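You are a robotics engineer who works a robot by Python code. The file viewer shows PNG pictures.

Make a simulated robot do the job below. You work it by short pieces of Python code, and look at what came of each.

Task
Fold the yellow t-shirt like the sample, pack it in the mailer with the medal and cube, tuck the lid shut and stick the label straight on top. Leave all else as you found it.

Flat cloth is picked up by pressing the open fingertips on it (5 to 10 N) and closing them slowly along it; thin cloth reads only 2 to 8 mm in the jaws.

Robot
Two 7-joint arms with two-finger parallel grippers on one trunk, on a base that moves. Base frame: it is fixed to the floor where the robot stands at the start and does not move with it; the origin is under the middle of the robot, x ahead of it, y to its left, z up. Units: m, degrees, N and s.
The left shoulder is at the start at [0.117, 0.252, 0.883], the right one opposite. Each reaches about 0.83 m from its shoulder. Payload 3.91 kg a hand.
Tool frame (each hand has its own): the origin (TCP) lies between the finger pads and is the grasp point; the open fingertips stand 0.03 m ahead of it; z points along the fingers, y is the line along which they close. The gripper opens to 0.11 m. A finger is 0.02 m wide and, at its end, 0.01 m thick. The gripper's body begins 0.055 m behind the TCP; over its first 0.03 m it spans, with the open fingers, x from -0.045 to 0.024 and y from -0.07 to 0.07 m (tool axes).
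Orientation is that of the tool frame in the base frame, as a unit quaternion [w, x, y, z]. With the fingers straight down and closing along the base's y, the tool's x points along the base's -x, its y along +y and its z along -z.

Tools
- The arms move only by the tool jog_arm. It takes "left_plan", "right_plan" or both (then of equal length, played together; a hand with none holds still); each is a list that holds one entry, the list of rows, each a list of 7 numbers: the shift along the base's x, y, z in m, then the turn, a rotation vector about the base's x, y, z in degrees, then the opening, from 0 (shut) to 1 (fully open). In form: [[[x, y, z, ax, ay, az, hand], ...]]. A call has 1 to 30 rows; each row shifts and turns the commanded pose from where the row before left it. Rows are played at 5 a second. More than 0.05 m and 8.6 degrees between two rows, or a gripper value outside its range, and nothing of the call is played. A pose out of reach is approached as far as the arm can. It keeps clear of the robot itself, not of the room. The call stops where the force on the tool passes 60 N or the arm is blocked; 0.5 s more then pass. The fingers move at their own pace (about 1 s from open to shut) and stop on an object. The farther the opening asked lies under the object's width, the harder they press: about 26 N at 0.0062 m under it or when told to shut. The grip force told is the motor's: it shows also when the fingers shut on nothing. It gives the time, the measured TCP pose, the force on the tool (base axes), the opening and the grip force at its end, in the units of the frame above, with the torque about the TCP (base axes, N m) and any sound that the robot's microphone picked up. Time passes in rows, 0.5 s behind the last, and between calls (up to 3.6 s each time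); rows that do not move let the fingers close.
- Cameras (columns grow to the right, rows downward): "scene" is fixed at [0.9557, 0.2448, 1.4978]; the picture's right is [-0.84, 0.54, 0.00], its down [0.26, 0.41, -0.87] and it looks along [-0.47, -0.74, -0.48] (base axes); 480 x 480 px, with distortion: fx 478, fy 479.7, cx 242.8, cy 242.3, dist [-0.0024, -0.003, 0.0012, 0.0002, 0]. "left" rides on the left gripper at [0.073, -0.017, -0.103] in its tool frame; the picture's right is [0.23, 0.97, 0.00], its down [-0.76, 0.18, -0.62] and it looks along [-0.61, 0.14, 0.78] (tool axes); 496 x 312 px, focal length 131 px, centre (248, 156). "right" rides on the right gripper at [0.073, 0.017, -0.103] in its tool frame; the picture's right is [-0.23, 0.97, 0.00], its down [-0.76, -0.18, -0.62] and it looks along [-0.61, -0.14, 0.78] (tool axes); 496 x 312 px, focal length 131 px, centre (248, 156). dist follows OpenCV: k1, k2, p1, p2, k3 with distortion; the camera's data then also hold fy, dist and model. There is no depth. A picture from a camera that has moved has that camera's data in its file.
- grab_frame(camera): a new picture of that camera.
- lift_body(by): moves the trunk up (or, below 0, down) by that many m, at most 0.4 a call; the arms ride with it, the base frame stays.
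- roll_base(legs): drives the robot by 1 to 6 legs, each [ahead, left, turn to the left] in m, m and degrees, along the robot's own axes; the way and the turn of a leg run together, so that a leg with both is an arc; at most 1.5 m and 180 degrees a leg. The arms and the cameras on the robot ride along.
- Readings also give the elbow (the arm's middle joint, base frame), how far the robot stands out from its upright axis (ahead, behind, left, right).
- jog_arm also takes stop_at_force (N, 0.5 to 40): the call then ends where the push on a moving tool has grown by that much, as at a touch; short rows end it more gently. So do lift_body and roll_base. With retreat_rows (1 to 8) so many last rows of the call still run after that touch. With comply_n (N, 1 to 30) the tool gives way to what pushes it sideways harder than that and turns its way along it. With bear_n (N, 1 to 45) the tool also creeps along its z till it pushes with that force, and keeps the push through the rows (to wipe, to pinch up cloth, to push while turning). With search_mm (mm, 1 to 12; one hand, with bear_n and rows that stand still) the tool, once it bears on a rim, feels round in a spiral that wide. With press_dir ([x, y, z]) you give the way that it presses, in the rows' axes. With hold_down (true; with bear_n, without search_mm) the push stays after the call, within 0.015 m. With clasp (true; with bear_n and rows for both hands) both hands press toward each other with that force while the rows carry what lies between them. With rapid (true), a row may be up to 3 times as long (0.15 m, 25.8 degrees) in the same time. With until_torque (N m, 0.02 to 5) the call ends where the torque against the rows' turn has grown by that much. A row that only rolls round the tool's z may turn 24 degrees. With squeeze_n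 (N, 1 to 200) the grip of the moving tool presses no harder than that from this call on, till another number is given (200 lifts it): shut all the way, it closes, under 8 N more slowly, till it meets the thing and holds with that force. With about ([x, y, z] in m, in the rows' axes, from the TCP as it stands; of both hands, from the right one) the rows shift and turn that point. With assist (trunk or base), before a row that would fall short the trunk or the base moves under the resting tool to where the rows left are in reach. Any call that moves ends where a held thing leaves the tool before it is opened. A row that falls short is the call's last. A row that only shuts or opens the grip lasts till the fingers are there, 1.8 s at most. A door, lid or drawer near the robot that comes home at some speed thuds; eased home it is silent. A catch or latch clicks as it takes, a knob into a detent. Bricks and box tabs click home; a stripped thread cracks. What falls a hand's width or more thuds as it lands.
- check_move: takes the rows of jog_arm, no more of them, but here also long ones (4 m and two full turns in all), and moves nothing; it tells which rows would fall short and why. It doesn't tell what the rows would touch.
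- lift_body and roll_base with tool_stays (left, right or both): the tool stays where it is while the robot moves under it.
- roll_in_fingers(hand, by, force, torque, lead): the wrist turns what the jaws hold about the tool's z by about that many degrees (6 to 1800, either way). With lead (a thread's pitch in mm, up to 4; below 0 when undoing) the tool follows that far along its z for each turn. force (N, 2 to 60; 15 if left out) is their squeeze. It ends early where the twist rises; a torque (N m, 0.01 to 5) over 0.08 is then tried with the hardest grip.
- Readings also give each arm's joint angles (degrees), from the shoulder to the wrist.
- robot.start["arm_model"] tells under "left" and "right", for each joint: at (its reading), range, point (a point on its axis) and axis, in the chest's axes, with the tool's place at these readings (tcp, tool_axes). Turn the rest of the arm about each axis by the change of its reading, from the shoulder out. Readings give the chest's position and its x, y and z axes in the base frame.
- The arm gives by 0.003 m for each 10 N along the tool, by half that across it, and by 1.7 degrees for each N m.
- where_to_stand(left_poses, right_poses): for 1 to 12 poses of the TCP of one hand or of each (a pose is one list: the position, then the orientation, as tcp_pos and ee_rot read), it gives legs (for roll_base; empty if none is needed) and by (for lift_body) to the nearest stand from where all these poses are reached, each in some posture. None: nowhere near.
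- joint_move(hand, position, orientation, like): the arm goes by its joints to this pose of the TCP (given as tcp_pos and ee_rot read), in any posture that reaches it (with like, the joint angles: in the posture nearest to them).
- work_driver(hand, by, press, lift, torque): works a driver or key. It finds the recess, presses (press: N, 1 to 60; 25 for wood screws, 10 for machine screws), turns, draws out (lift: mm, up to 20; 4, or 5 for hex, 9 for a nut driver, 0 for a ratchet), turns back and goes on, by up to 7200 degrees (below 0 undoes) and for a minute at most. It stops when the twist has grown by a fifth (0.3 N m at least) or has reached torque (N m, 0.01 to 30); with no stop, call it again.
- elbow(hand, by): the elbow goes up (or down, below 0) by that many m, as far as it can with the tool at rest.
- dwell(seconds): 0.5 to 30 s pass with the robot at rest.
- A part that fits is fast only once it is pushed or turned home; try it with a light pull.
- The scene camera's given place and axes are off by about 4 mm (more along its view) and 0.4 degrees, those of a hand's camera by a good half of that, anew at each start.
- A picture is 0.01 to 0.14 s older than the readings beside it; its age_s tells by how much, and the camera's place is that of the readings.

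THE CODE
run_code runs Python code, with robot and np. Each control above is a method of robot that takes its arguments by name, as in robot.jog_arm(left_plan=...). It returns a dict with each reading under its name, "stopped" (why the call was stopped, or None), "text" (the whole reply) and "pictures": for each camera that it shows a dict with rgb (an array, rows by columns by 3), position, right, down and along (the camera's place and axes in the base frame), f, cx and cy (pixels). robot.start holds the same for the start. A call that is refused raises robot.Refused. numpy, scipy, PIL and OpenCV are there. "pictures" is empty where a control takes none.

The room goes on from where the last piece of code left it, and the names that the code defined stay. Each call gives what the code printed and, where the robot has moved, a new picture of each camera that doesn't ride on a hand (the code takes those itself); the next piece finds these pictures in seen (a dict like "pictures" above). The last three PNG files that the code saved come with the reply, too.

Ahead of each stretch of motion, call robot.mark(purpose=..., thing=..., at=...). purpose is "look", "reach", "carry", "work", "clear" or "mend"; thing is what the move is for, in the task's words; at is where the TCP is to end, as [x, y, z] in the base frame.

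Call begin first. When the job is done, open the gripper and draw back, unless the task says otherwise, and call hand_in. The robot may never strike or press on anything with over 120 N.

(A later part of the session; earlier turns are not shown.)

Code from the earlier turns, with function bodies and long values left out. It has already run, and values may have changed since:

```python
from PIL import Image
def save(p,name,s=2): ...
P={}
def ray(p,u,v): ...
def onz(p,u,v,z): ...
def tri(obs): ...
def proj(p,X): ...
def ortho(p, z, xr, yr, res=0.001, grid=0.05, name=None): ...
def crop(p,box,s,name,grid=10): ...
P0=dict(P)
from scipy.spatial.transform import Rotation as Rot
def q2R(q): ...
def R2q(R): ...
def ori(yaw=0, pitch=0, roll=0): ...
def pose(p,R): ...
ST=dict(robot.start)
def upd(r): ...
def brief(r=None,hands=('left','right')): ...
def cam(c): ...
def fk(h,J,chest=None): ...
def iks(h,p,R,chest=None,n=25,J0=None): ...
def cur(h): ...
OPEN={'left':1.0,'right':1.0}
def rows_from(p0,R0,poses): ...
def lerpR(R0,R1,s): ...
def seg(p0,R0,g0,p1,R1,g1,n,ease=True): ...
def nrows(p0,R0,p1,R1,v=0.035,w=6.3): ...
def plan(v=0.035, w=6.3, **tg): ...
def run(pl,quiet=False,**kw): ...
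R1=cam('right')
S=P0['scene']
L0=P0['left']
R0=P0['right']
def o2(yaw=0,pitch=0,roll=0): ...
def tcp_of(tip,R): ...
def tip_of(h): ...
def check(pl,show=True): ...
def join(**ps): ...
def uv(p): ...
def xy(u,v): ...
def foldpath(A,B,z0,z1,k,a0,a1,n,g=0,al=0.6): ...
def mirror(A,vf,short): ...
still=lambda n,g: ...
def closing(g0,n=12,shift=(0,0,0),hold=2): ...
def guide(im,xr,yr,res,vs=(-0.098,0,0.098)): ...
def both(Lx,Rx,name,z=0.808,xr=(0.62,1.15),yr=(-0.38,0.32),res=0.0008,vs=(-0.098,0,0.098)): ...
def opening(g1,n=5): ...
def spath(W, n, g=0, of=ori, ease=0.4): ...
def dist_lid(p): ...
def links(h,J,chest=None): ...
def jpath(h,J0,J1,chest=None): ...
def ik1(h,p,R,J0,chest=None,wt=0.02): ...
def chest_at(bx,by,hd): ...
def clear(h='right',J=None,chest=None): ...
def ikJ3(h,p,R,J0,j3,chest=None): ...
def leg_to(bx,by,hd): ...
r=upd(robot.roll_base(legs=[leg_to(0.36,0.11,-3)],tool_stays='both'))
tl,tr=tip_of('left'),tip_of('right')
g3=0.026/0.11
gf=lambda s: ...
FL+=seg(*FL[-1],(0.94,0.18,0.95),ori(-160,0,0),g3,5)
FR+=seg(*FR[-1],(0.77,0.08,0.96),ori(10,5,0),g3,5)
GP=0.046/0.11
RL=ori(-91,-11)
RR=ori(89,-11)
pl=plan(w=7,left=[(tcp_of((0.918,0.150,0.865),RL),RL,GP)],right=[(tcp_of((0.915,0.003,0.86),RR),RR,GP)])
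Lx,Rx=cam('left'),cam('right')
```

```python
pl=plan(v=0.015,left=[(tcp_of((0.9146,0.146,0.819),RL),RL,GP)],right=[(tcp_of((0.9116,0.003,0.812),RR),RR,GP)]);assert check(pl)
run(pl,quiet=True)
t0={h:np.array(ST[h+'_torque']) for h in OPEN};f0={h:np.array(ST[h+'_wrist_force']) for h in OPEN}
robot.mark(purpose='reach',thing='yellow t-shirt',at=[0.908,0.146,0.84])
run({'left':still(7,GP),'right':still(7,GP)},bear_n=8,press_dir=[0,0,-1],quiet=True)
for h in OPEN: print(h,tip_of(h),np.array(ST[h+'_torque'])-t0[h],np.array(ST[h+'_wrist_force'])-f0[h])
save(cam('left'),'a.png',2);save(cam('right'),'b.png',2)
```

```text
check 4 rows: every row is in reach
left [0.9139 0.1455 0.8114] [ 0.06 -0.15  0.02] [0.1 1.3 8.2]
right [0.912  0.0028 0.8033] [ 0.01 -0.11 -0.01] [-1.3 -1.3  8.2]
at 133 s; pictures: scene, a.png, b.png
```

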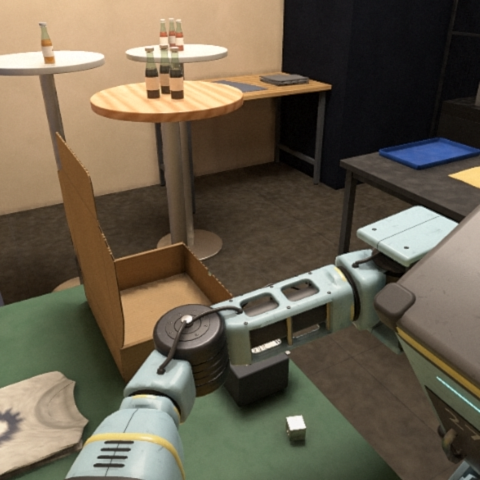

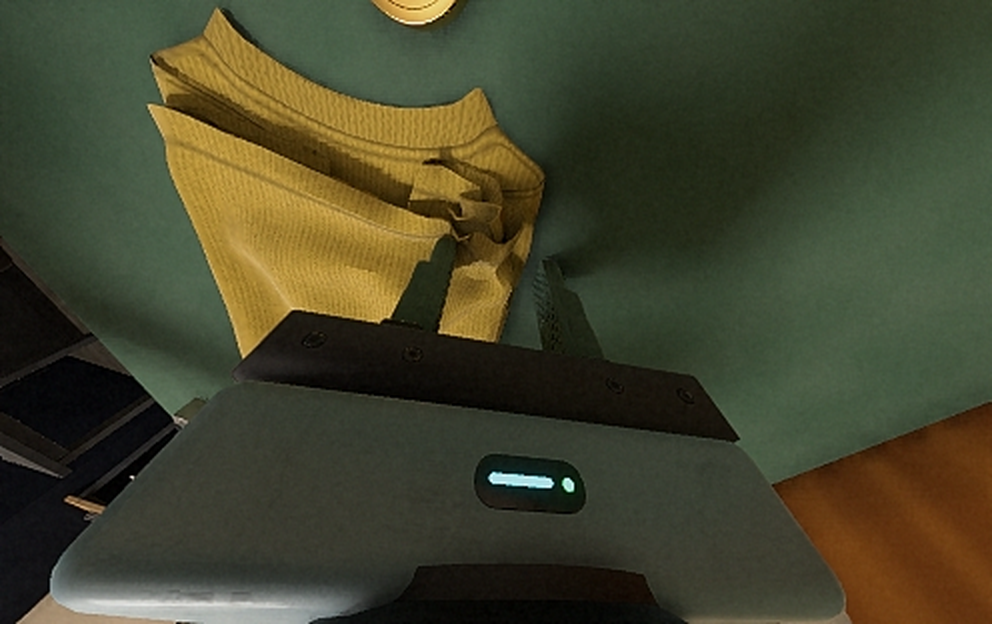

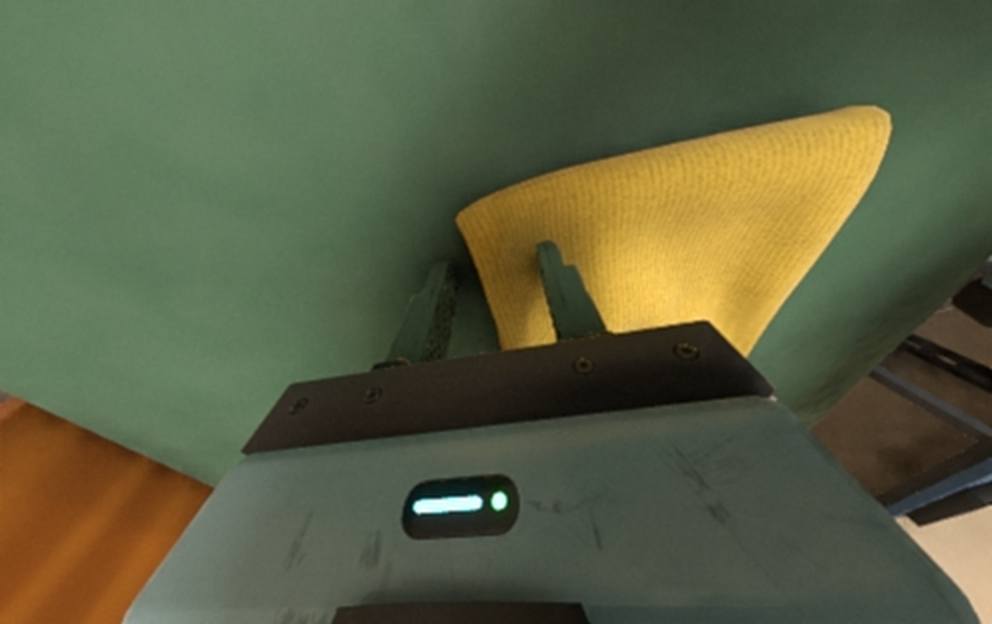

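```python
tl,tr=tip_of('left'),tip_of('right')
gf=lambda s:GP*(1-s)
FL=spath([[*tl,-91,-11],[*(tl+[-0.021,0,-0.0015]),-91,-17]],14,g=gf,ease=0);FR=spath([[*tr,89,-11],[*(tr+[-0.021,0,-0.0015]),89,-17]],14,g=gf,ease=0)
FL+=[FL[-1]]*2;FR+=[FR[-1]]*2
pl=join(left=FL,right=FR);assert check(pl)
run(pl,bear_n=8,press_dir=[0,0,-1])
print(tip_of('left'),tip_of('right'))
save(cam('left'),'a.png',2);save(cam('right'),'b.png',2)
```

```text
check 16 rows: every row is in reach
t 136.4 stopped: None
left [0.9032 0.1448 0.8403] z [-0.3  -0.   -0.95] y [ 0.95 -0.03 -0.3 ] F [2.7, 0.9, 7.9] w 0.0077 gf 17.3 J [108.4, 14.9, -80.3, 70.0, 91.6, -101.1, -32.4] el [0.7709, 0.3881, 1.0181]
right [0.9001 0.0037 0.8337] z [-0.29  0.   -0.96] y [-0.96  0.02  0.29] F [1.7, 1.0, 8.1] w 0.0077 gf 16.6 J [113.6, 12.5, -90.3, 66.6, 97.5, -96.2, -38.0] el [0.74, -0.215, 1.0419]
  > left joints allow a turn about the tool's z of: [140.0, -200.0]
  > right joints allow a turn about the tool's z of: [210.0, -130.0]
  > stops so far: 1
[0.8941 0.1448 0.8117] [0.8913 0.0037 0.805 ]
at 136 s; pictures: scene, a.png, b.png
```

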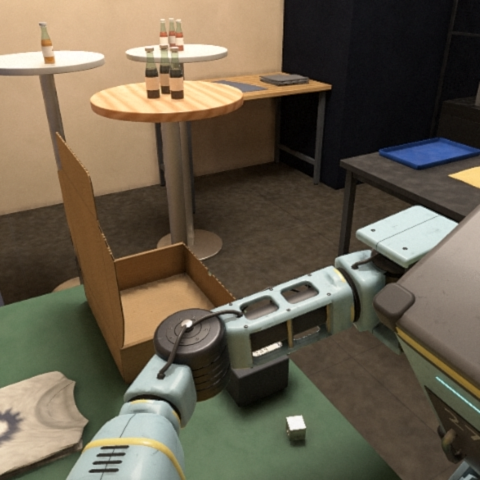

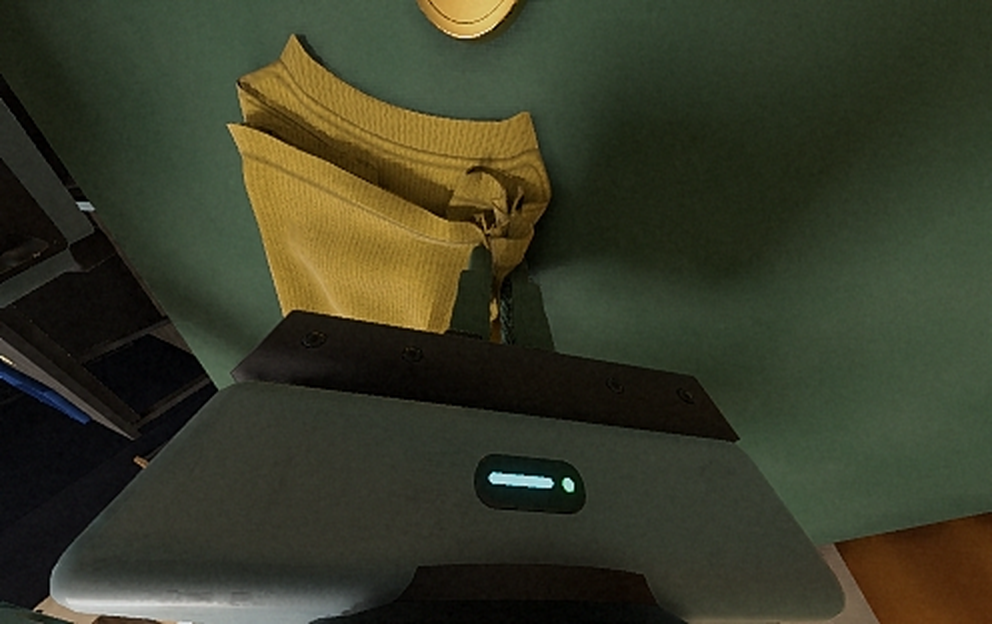

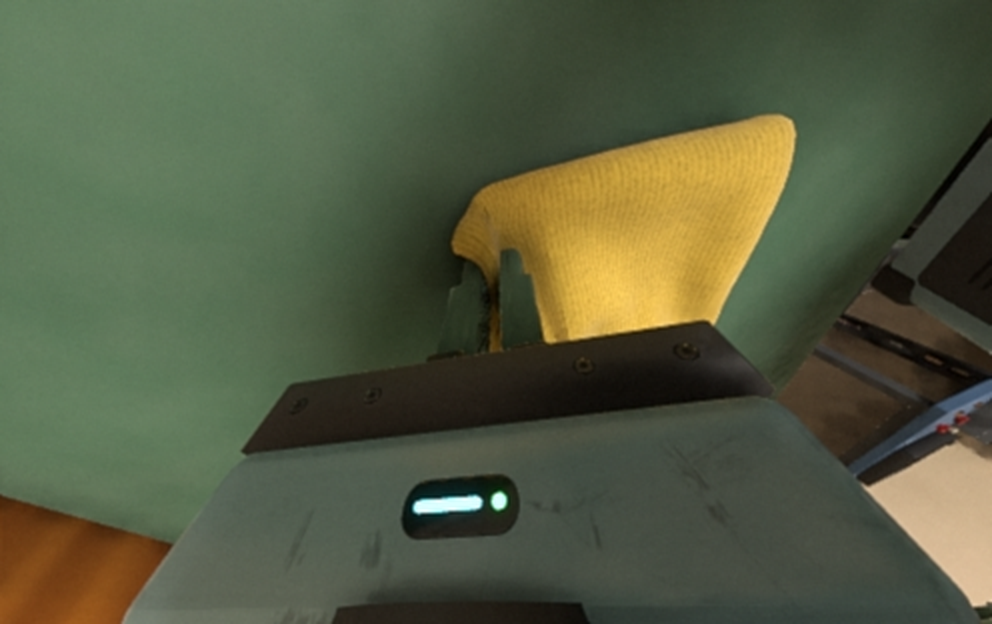

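```python
tl,tr=tip_of('left'),tip_of('right')
FL=spath([[*tl,-91,-17],[0.865,0.145,0.812+0.07,-91,-15],[0.80,0.146,0.812+0.14,-91,-5],[0.765,0.146,0.812+0.205,-91,5]],16)
FR=spath([[*tr,89,-17],[0.862,0.004,0.805+0.07,89,-15],[0.797,0.003,0.805+0.14,89,-5],[0.762,0.003,0.805+0.205,89,5]],16)
pl=join(left=FL,right=FR);assert check(pl)
robot.mark(purpose='carry',thing='yellow t-shirt',at=[0.58,-0.53,0.86])
run(pl)
save(cam('left'),'a.png',2);save(cam('right'),'b.png',2)
```

```text
check 16 rows: every row is in reach
t 140.0 stopped: None
left [0.7607 0.1475 1.0429] z [ 0.09  0.01 -1.  ] y [ 1.   -0.01  0.09] F [0.1, 1.3, 0.1] w 0.0074 gf 15.6 J [136.2, 25.6, -79.5, 116.1, 105.1, -99.7, 5.4] el [0.753, 0.4501, 1.1741]
right [0.7585 0.002  1.0351] z [ 0.08 -0.   -1.  ] y [-1.    0.02 -0.08] F [-0.1, 0.4, -0.8] w 0.0071 gf 14.2 J [132.9, 27.2, -77.7, 116.3, 103.4, -100.9, -1.5] el [0.7071, -0.296, 1.158]
  > left joints allow a turn about the tool's z of: [180.0, -180.0]
  > right joints allow a turn about the tool's z of: [180.0, -170.0]
  > stops so far: 1
at 141 s; pictures: scene, a.png, b.png
```

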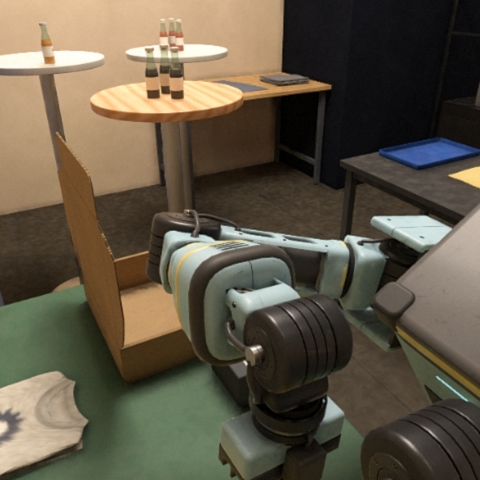

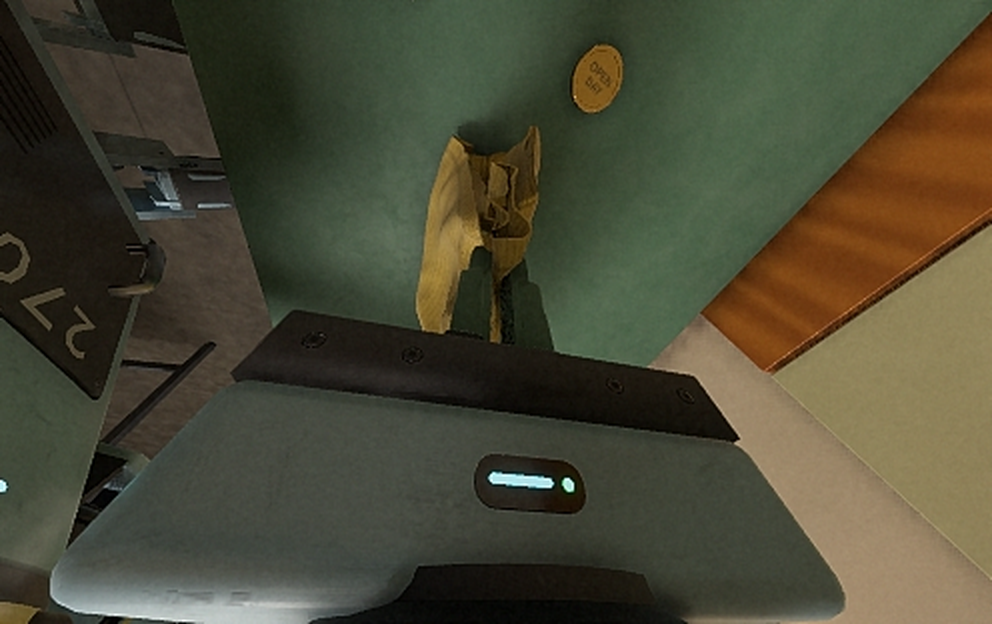

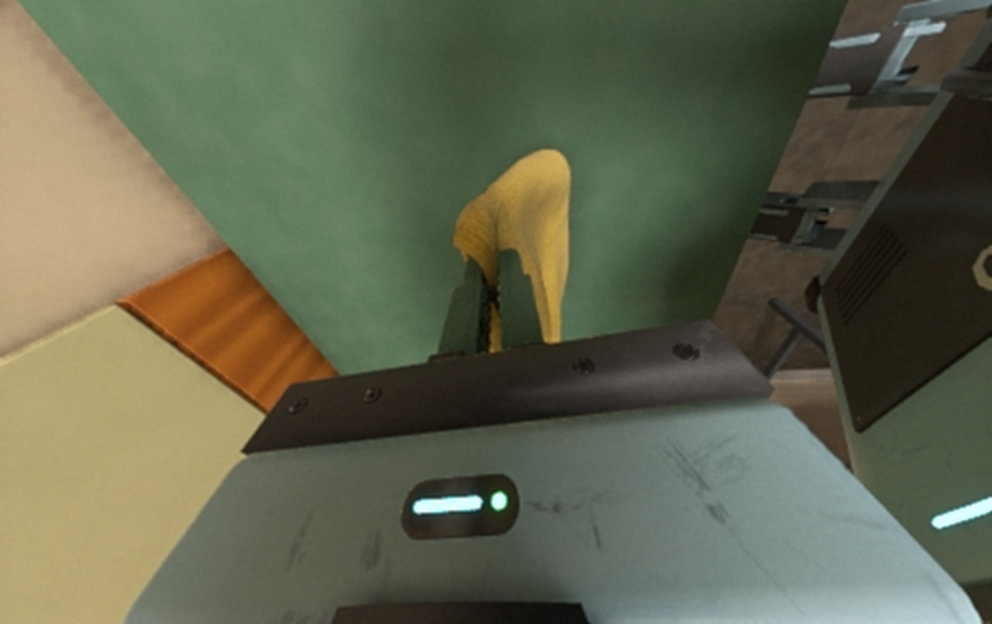

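```python
print('dark table leg',onz(S,337,317,0),'2nd',onz(S,410,290,0),'corner',onz(S,341,162,0.75),'round table foot',onz(S,192,245,0.02))
for x,z,pt in ((0.75,1.09,10),(0.765,1.09,10),(0.765,1.10,20)):
    print(x,z,pt,end=' ');check(plan(left=[(tcp_of((x+0.003,0.146,z+0.007),ori(-91,pt)),ori(-91,pt),0)],right=[(tcp_of((x,0.003,z),ori(89,pt)),ori(89,pt),0)]))
Lx,Rx=P['left'],P['right']
print('bottom corner (fold end)',onz(Rx,552/2,150/2,0.85),onz(Rx,552/2,150/2,0.83),'collar end',onz(Lx,455/2,138/2,0.85),onz(Lx,532/2,128/2,0.95))
```

```text
dark table leg [-0.4897 -1.1199  0.    ] 2nd [-0.9899 -1.0808  0.    ] corner [-0.5738 -1.2881  0.75  ] round table foot [-0.2018 -2.1437  0.02  ]
0.75 1.09 10 check 3 rows: every row is in reach
0.765 1.09 10 check 3 rows: every row is in reach
0.765 1.1 20 check 3 rows: every row is in reach
bottom corner (fold end) [ 0.7122 -0.0265  0.85  ] [ 0.7108 -0.0234  0.83  ] collar end [0.7302 0.1886 0.85  ] [0.7776 0.2144 0.95  ]
at 141 s; pictures: scene
```

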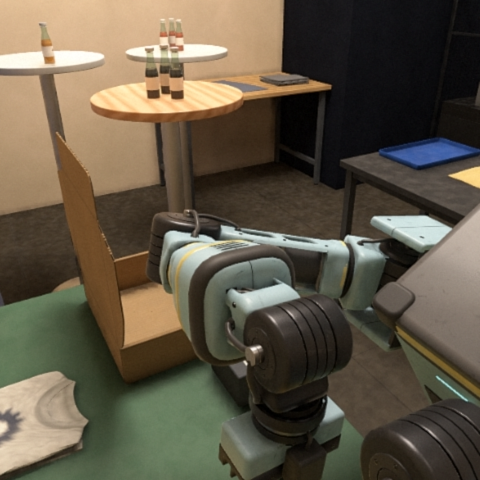

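```python
pl=plan(v=0.02,w=4,left=[(tcp_of((0.768,0.146,1.107),ori(-91,20)),ori(-91,20),0)],right=[(tcp_of((0.765,0.003,1.10),ori(89,20)),ori(89,20),0)]);assert check(pl)
run(pl)
x0,y0,h0=ST['robot x, y, heading']
print([clear(chest=chest_at(x0+(0.13-x0)*s,y0+(-0.59-y0)*s,-3.3))[0] for s in np.linspace(0,1,11)])
```

```text
check 5 rows: every row is in reach
t 142.4 stopped: None
left [0.758  0.1447 1.135 ] z [ 0.34  0.   -0.94] y [ 0.94 -0.02  0.34] F [0.4, 1.8, -0.3] w 0.0074 gf 15.5 J [150.8, 24.3, -77.8, 114.8, 105.6, -102.2, 5.5] el [0.7221, 0.4441, 1.2481]
right [0.7551 0.0025 1.1284] z [ 0.35 -0.   -0.94] y [-0.94  0.02 -0.35] F [-0.4, 0.2, -1.0] w 0.0068 gf 14.9 J [147.9, 27.5, -76.0, 117.3, 103.3, -101.1, -0.5] el [0.6769, -0.296, 1.2322]
  > left joints allow a turn about the tool's z of: [180.0, -170.0]
  > right joints allow a turn about the tool's z of: [180.0, -170.0]
  > stops so far: 1
[np.float64(0.119), np.float64(0.103), np.float64(0.095), np.float64(0.114), np.float64(0.133), np.float64(0.113), np.float64(0.108), np.float64(0.122), np.float64(0.141), np.float64(0.16), np.float64(0.179)]
at 143 s; pictures: scene
```

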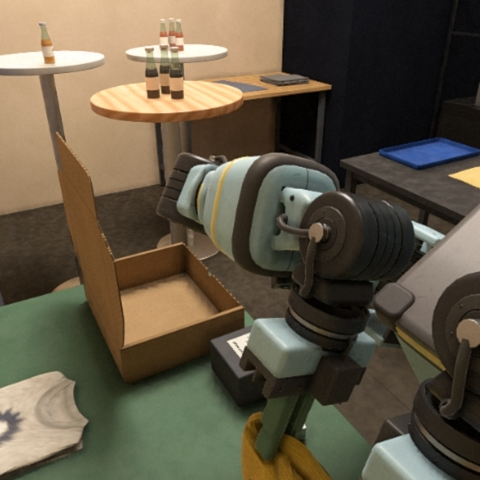

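```python
r=upd(robot.roll_base(legs=[leg_to(0.15,-0.59,-3.3)]));brief(r);print(ST['robot x, y, heading'])
Lx,Rx=cam('left'),cam('right');Sx=cam('scene')
save(Lx,'a.png',2);save(Rx,'b.png',2);save(Sx,'c.png',2)
```

```text
t 149.7 stopped: None
left [ 0.5538 -0.5157  1.1346] z [ 0.34  0.   -0.94] y [ 0.94 -0.02  0.34] F [0.1, 1.4, 0.4] w 0.0074 gf 16.0 J [150.8, 24.3, -77.8, 114.9, 105.6, -102.1, 5.5] el [0.5188, -0.216, 1.2479]
right [ 0.5494 -0.6576  1.1281] z [ 0.35 -0.   -0.94] y [-0.94  0.02 -0.35] F [-0.3, 0.1, -1.1] w 0.0068 gf 14.1 J [147.9, 27.5, -76.0, 117.2, 103.5, -101.1, -0.6] el [0.4701, -0.9561, 1.2319]
  > stops so far: 1
[0.1546, -0.5534, -4.0]
at 150 s; pictures: scene, a.png, b.png, c.png
```

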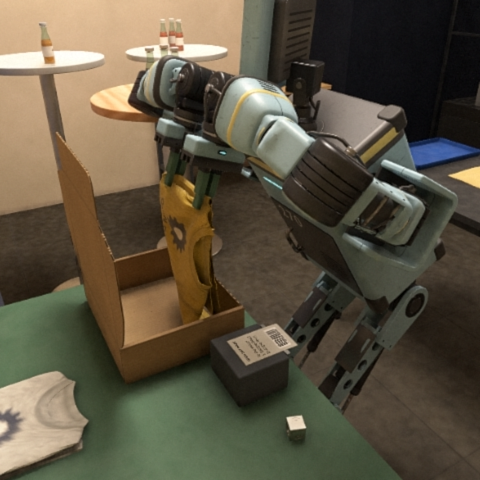

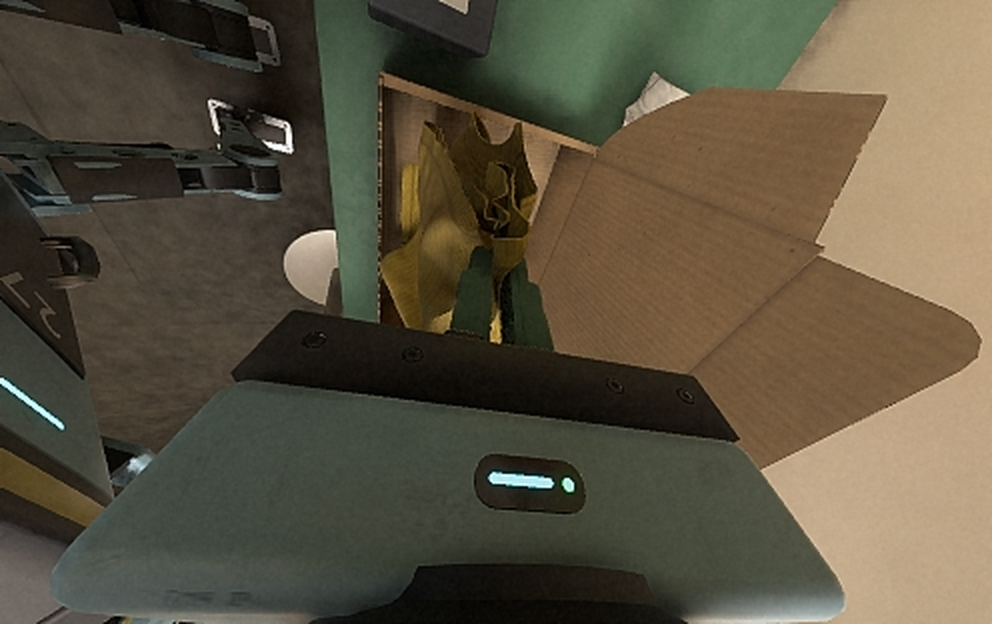

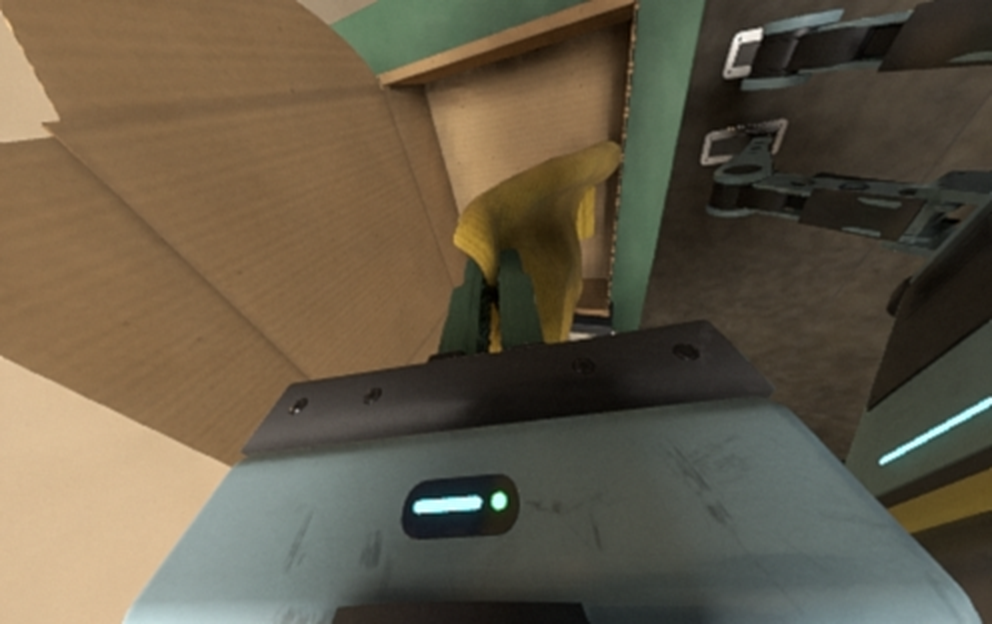

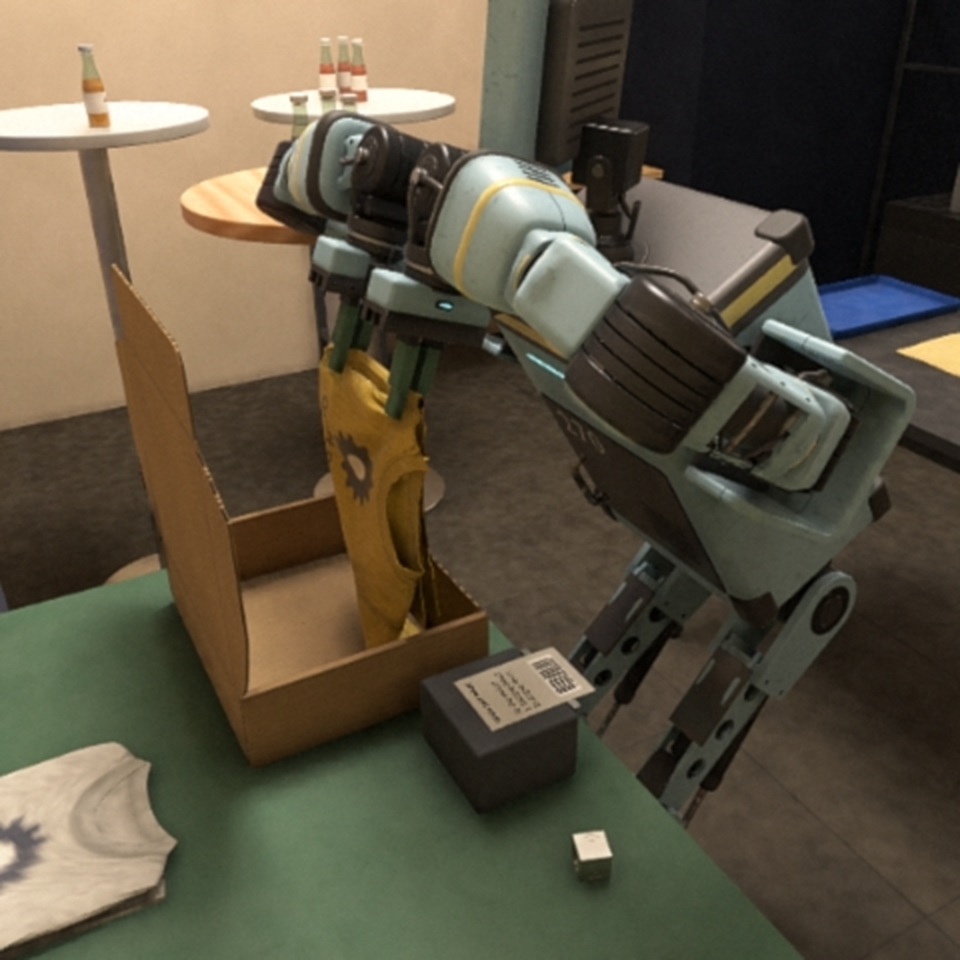

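```python
L7,R7,S7=Lx,Rx,Sx
crop(S7,(140,160,270,340),7,'a.png');crop(L7,(175,30,295,180),8,'b.png');crop(R7,(215,55,335,180),8,'c.png')
def onx(p,u,v,x):
    o,d=ray(p,u,v); return o+d*(x-o[0])/d[0]
def ony(p,u,v,y):
    o,d=ray(p,u,v); return o+d*(y-o[1])/d[1]
print(onx(S7,185,322,0.56),onx(S7,205,320,0.55),onx(S7,210,288,0.575),onx(S7,214,230,0.575))
```

```text
[ 0.56   -0.6377  0.7401] [ 0.55   -0.5468  0.8022] [ 0.575  -0.469   0.9456] [ 0.575  -0.4443  1.089 ]
at 150 s; pictures: a.png, b.png, c.png
```

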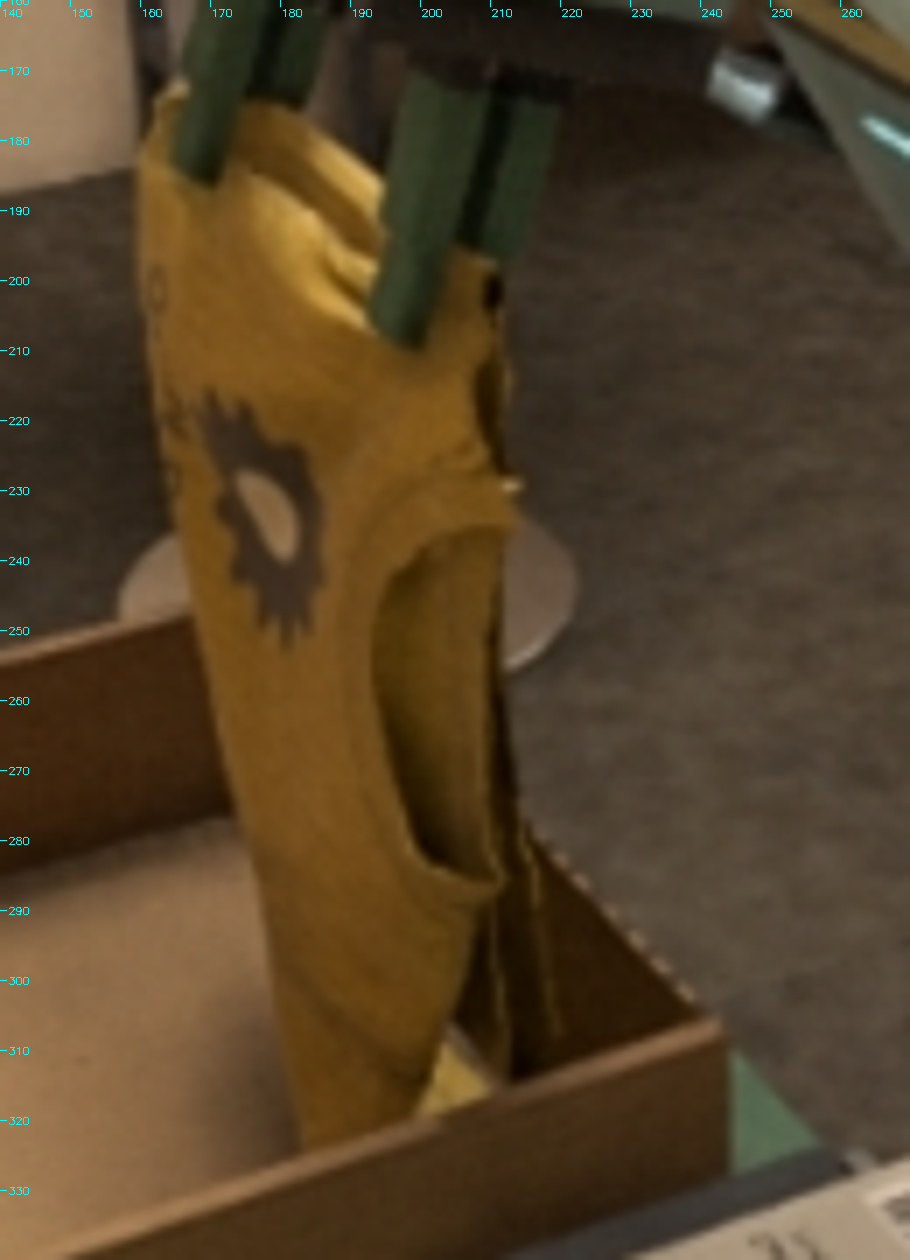

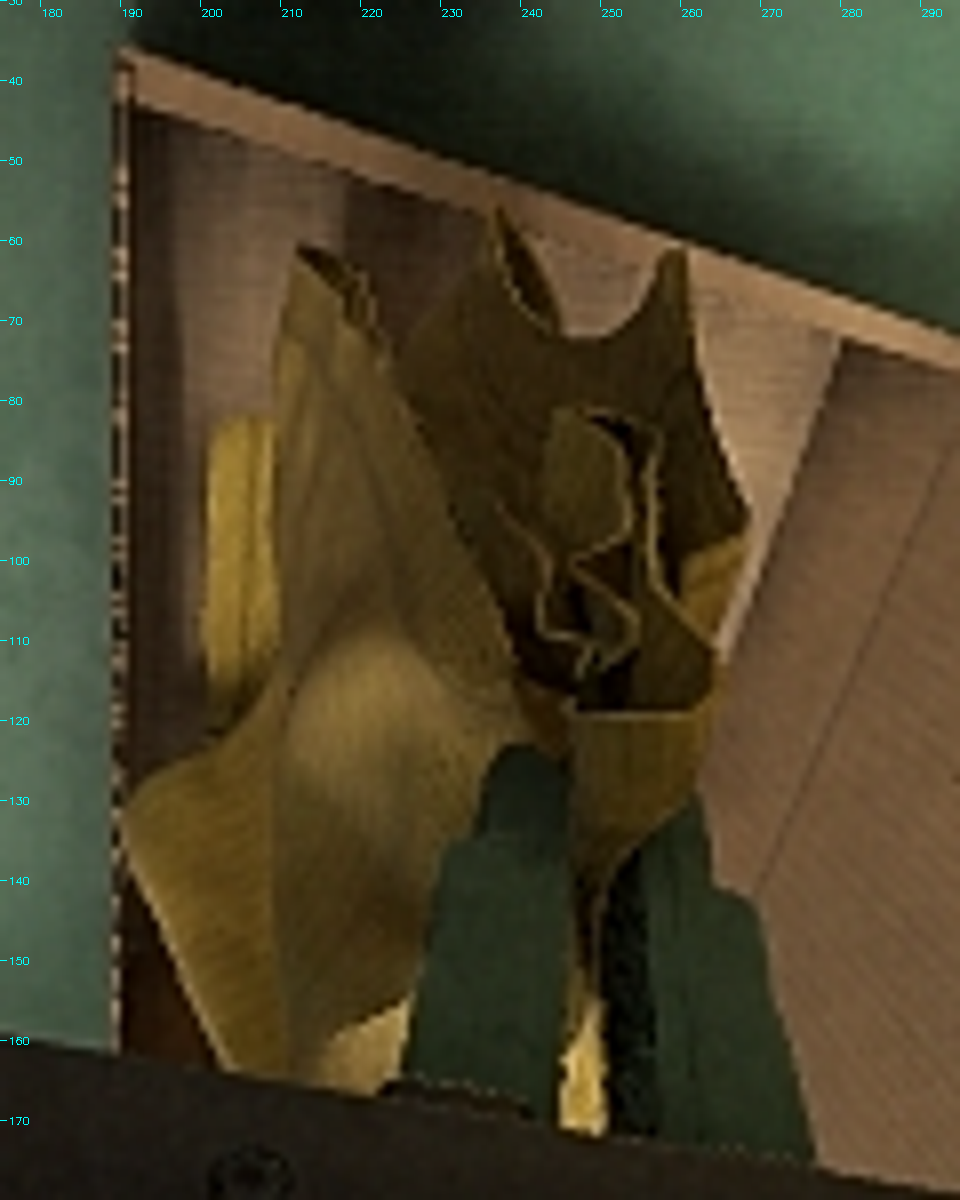

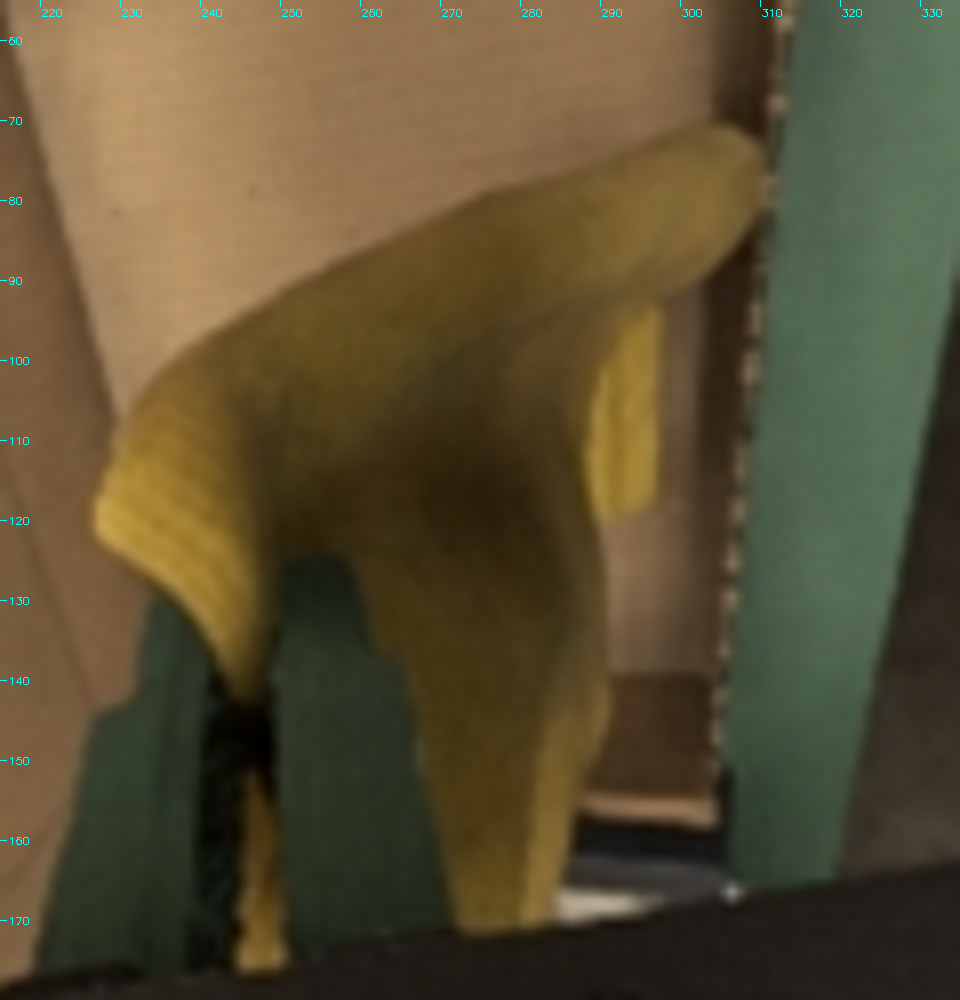

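```python
print('fl',tri([(L7,189.3,35.8),(S7,243.5,307)]),onz(L7,189.3,35.8,0.888))
print('bl',tri([(L7,299,75),(S7,122,348)]),onz(L7,299,75,0.888))
print('fr',onz(R7,318.5,1,0.881),'br',onz(R7,189.5,38.5,0.881),tri([(R7,189.5,38.5),(R1,235/3,377/3)]))
print('cuff',onz(L7,200.5,82,0.812),onz(L7,200.5,112,0.812),onz(R7,297.5,93,0.805),onz(R7,297,118,0.805))
print('fold-end bottom corner',tri([(R7,308,75),(L7,191,132)]),'hem corner',onz(L7,212,60,0.94))
a=P0['scene']['rgb'][310:410,200:310];b=S7['rgb'][310:410,200:310]
Image.fromarray(np.hstack([a,b])).resize((1320,600),Image.BICUBIC).save('a.png')
```

```text
fl (array([ 0.5111, -0.4421,  0.8892]), [0.0001, 0.0001]) [ 0.511 -0.442  0.888]
bl (array([ 0.7744, -0.4598,  0.8915]), [0.0029, 0.0029]) [ 0.7802 -0.4619  0.888 ]
fr [ 0.4883 -0.7648  0.881 ] br [ 0.7525 -0.7886  0.881 ] (array([ 0.7575, -0.7891,  0.8771]), [0.0017, 0.0017])
cuff [ 0.5348 -0.5312  0.812 ] [ 0.5337 -0.6146  0.812 ] [ 0.5282 -0.6097  0.805 ] [ 0.5312 -0.5349  0.805 ]
fold-end bottom corner (array([ 0.5023, -0.6593,  0.856 ]), [0.0009, 0.0009]) hem corner [ 0.5447 -0.4661  0.94  ]
at 150 s; pictures: a.png
```

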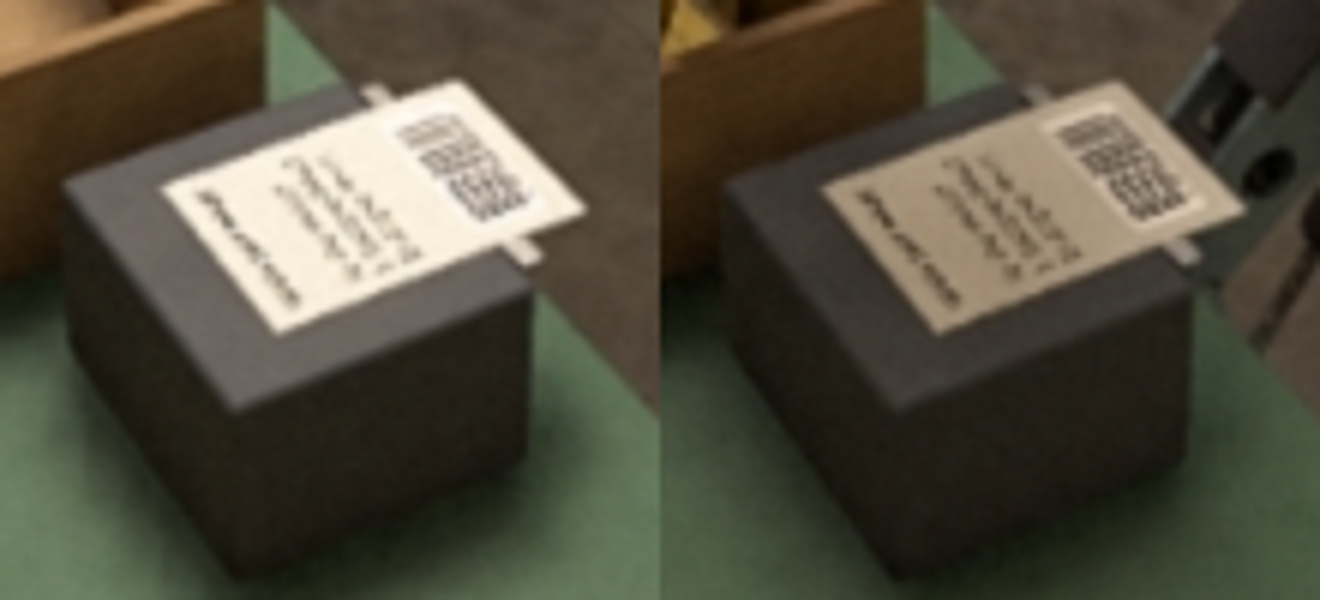

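```python
tl,tr=tip_of('left'),tip_of('right')
def pair(W,n,ease=0.4,g=0,dz=0.007):
    # W: right-tip waypoints [x,y,z,pitch]; the left hand keeps its offset along the mailer's y
    tl,tr=tip_of('left'),tip_of('right')
    a=lambda h:np.degrees(np.arcsin(cur(h)[1].as_matrix()[0,2]))
    WR=[[*tr,YAW['right'],a('right')]]+[[x,y,z,86.7,p] for x,y,z,p in W]
    WL=[[*tl,YAW['left'],a('left')]]+[[x+0.008,y+0.142,z+dz,-93.3,p] for x,y,z,p in W]
    YAW.update(left=-93.3,right=86.7)
    return spath(WL,n,g=g,ease=ease,of=ob),spath(WR,n,g=g,ease=ease,of=ob)
YAW={'left':-92,'right':88}
def ob(yaw,pitch,roll=0):
    # pitch about the mailer's hinge direction
    Z=Rot.from_euler('z',-3.3,degrees=True);return Z*ori(yaw+3.3,pitch,roll)
FL,FR=pair([(0.585,-0.700,1.130,27),(0.658,-0.713,1.098,37),(0.730,-0.717,1.03,45)],20)
pl=join(left=FL,right=FR);assert check(pl)
robot.mark(purpose='carry',thing='yellow t-shirt',at=[0.565,-0.567,0.87])
run(pl);print(clear('left')[0],clear('right')[0])
Lx,Rx=cam('left'),cam('right');Sx=cam('scene')
crop(Lx,(100,0,350,200),4,'a.png',20);crop(Rx,(150,0,400,200),4,'b.png',20);crop(Sx,(60,150,270,390),4,'c.png',20)
```

```text
check 20 rows: left hand would fall short: row 5 (row 5: the arm would meet the robot's body; short by 0.007 m and 1.0 degrees; another posture of the arm reaches the last pose; with assist the robot looks for a place from which the rows are in reach)
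Traceback (most recent call last):
  File "code66", line 16, in <module>
    pl=join(left=FL,right=FR);assert check(pl)
                                     ~~~~~^^^^
AssertionError
at 150 s; pictures: scene
```

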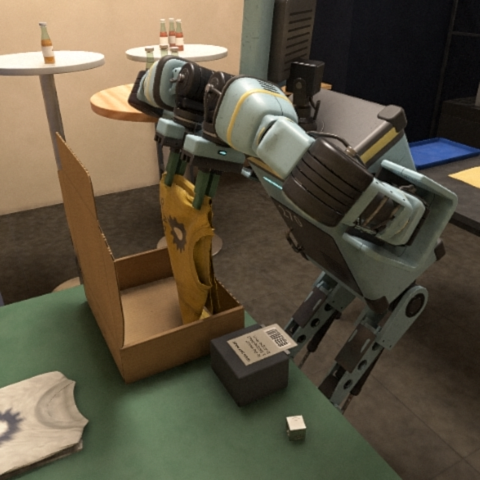

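```python
YAW={'left':-92,'right':88}
FL,FR=pair([(0.612,-0.695,1.122,23),(0.672,-0.713,1.09,33),(0.730,-0.717,1.03,45)],20)
pl=join(left=FL,right=FR);assert check(pl)
robot.mark(purpose='carry',thing='yellow t-shirt',at=[0.565,-0.567,0.87])
run(pl);print(clear('left')[0],clear('right')[0])
def look3():
    global Lx,Rx,Sx
    Lx,Rx=cam('left'),cam('right');Sx=cam('scene')
    crop(Lx,(100,0,350,200),4,'a.png',20);crop(Rx,(150,0,400,200),4,'b.png',20);crop(Sx,(60,150,270,390),4,'c.png',20)
look3()
```

```text
check 20 rows: every row is in reach
t 153.7 stopped: stopped in row 12 (right hand): the arm was blocked (upper arm on something outside); the commanded pose is now the measured one
left [ 0.6358 -0.5632  1.1449] z [ 0.47 -0.02 -0.88] y [ 0.88 -0.05  0.47] F [0.4, 1.8, 0.3] w 0.0074 gf 15.2 J [149.3, 16.8, -82.0, 100.2, 92.2, -98.6, -5.8] el [0.532, -0.259, 1.245]
right [ 0.6319 -0.6873  1.1386] z [ 0.46 -0.03 -0.89] y [-0.89  0.03 -0.46] F [-0.5, 0.2, -0.9] w 0.0068 gf 14.5 J [145.2, 29.7, -78.2, 108.4, 90.9, -100.4, -13.0] el [0.472, -0.9681, 1.216]
  > left joints allow a turn about the tool's z of: [160.0, -180.0]
  > right joints allow a turn about the tool's z of: [180.0, -150.0]
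  > the right upper arm leant on something, up to 64 N
  > hardest press of base, trunk or arm so far: 63 N
  > stops so far: 2
  > stopped in row 12 (right hand): the arm was blocked (upper arm on something outside); the commanded pose is now the measured one
0.087 0.084
at 155 s; hardest press of base, trunk or arm so far: 63 N; pictures: scene, a.png, b.png, c.png
```

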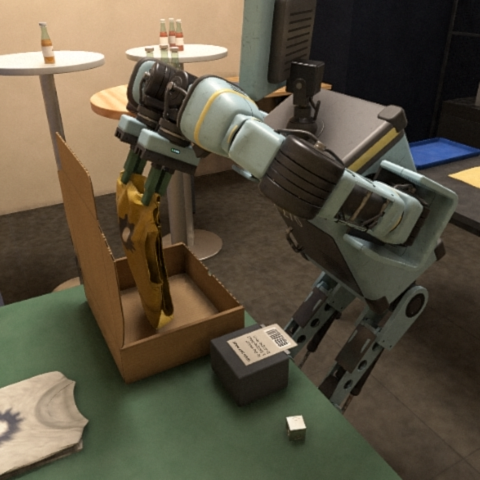

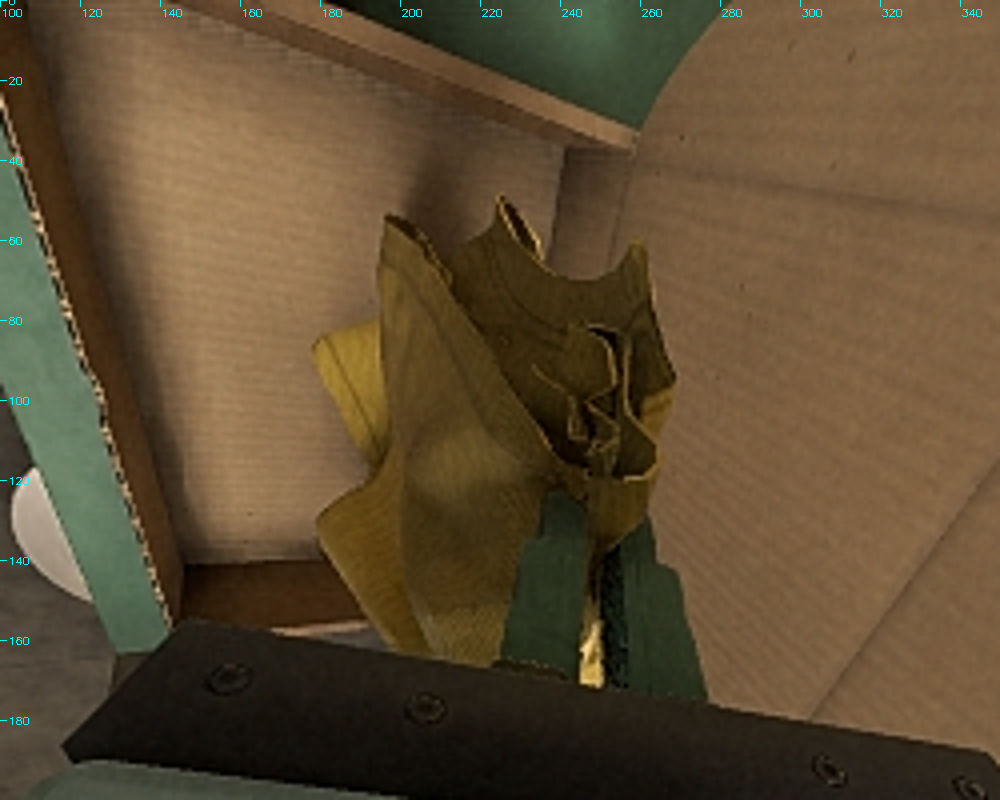

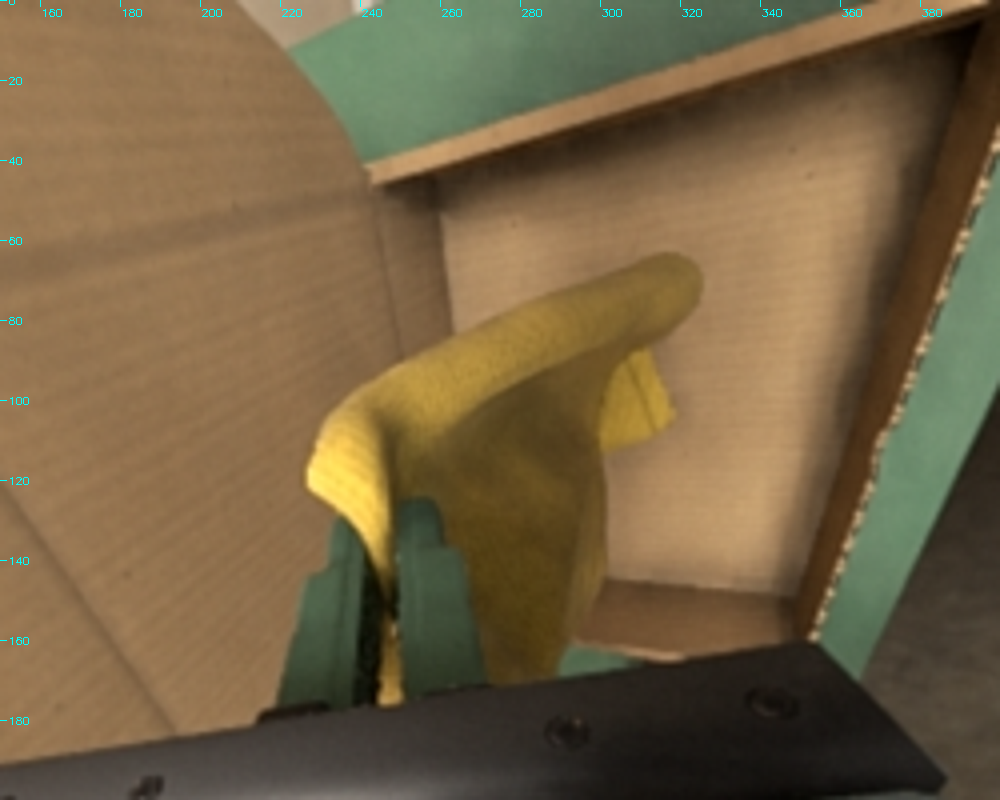

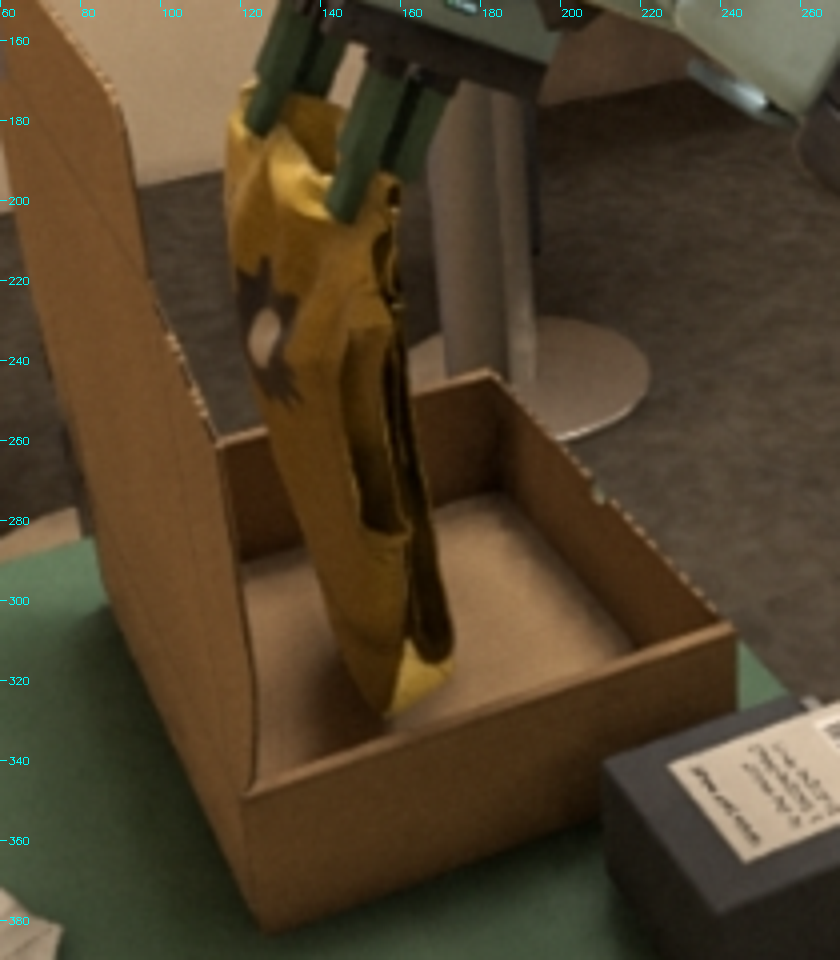

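```python
print('foot A',onz(R0,478/3,258/3,0.03),onz(R0,383/3,215/3,0.02),onz(R0,560/3,290/3,0.02),' foot B',onz(R0,290/3,397/3,0.03))
print('foot A from left cam',onz(L0,190/3,20/3,0.02))
for z in (1.05,1.1,1.15,1.2):
    pts=np.array([onz(S,*p,z) for p in((91,100),(100,108),(130,113),(170,114),(210,109),(236,101),(243,94),(230,86),(200,81),(150,81),(110,88))])[:,:2]
    A=np.c_[2*pts,np.ones(len(pts))];s=np.linalg.lstsq(A,(pts**2).sum(1),rcond=None)[0];print(z,'centre',s[:2],'r',np.sqrt(s[2]+s[0]**2+s[1]**2))
print(np.array(fk('right',ST['right_joint angles'])[2]))
a=P0['scene']['rgb'][10:140,70:270];b=Sx['rgb'][10:140,70:270]
Image.fromarray(np.vstack([a,b])).resize((1000,1300),Image.BICUBIC).save('a.png');save(Rx,'b.png',3);save(Lx,'c.png',3)
```

```text
foot A [ 0.303  -1.1824  0.03  ] [ 0.1706 -1.354   0.02  ] [ 0.4199 -1.0227  0.02  ]  foot B [ 0.5191 -2.0096  0.03  ]
foot A from left cam [ 0.3998 -1.163   0.02  ]
1.05 centre [ 0.0747 -1.7291] r 0.33148937014106467
1.1 centre [ 0.1731 -1.5087] r 0.29447626494442514
1.15 centre [ 0.2715 -1.2883] r 0.25746315974779316
1.2 centre [ 0.3698 -1.0679] r 0.22045005455115943
[[ 0.2129 -0.74    1.0849]
 [ 0.2082 -0.8099  1.085 ]
 [ 0.2836 -0.8645  1.1207]
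 [ 0.4722 -0.9674  1.2159]
 [ 0.5128 -0.8813  1.2547]
 [ 0.545  -0.6818  1.3076]
 [ 0.5701 -0.6833  1.2587]]
at 155 s; hardest press of base, trunk or arm so far: 63 N; pictures: a.png, b.png, c.png
```

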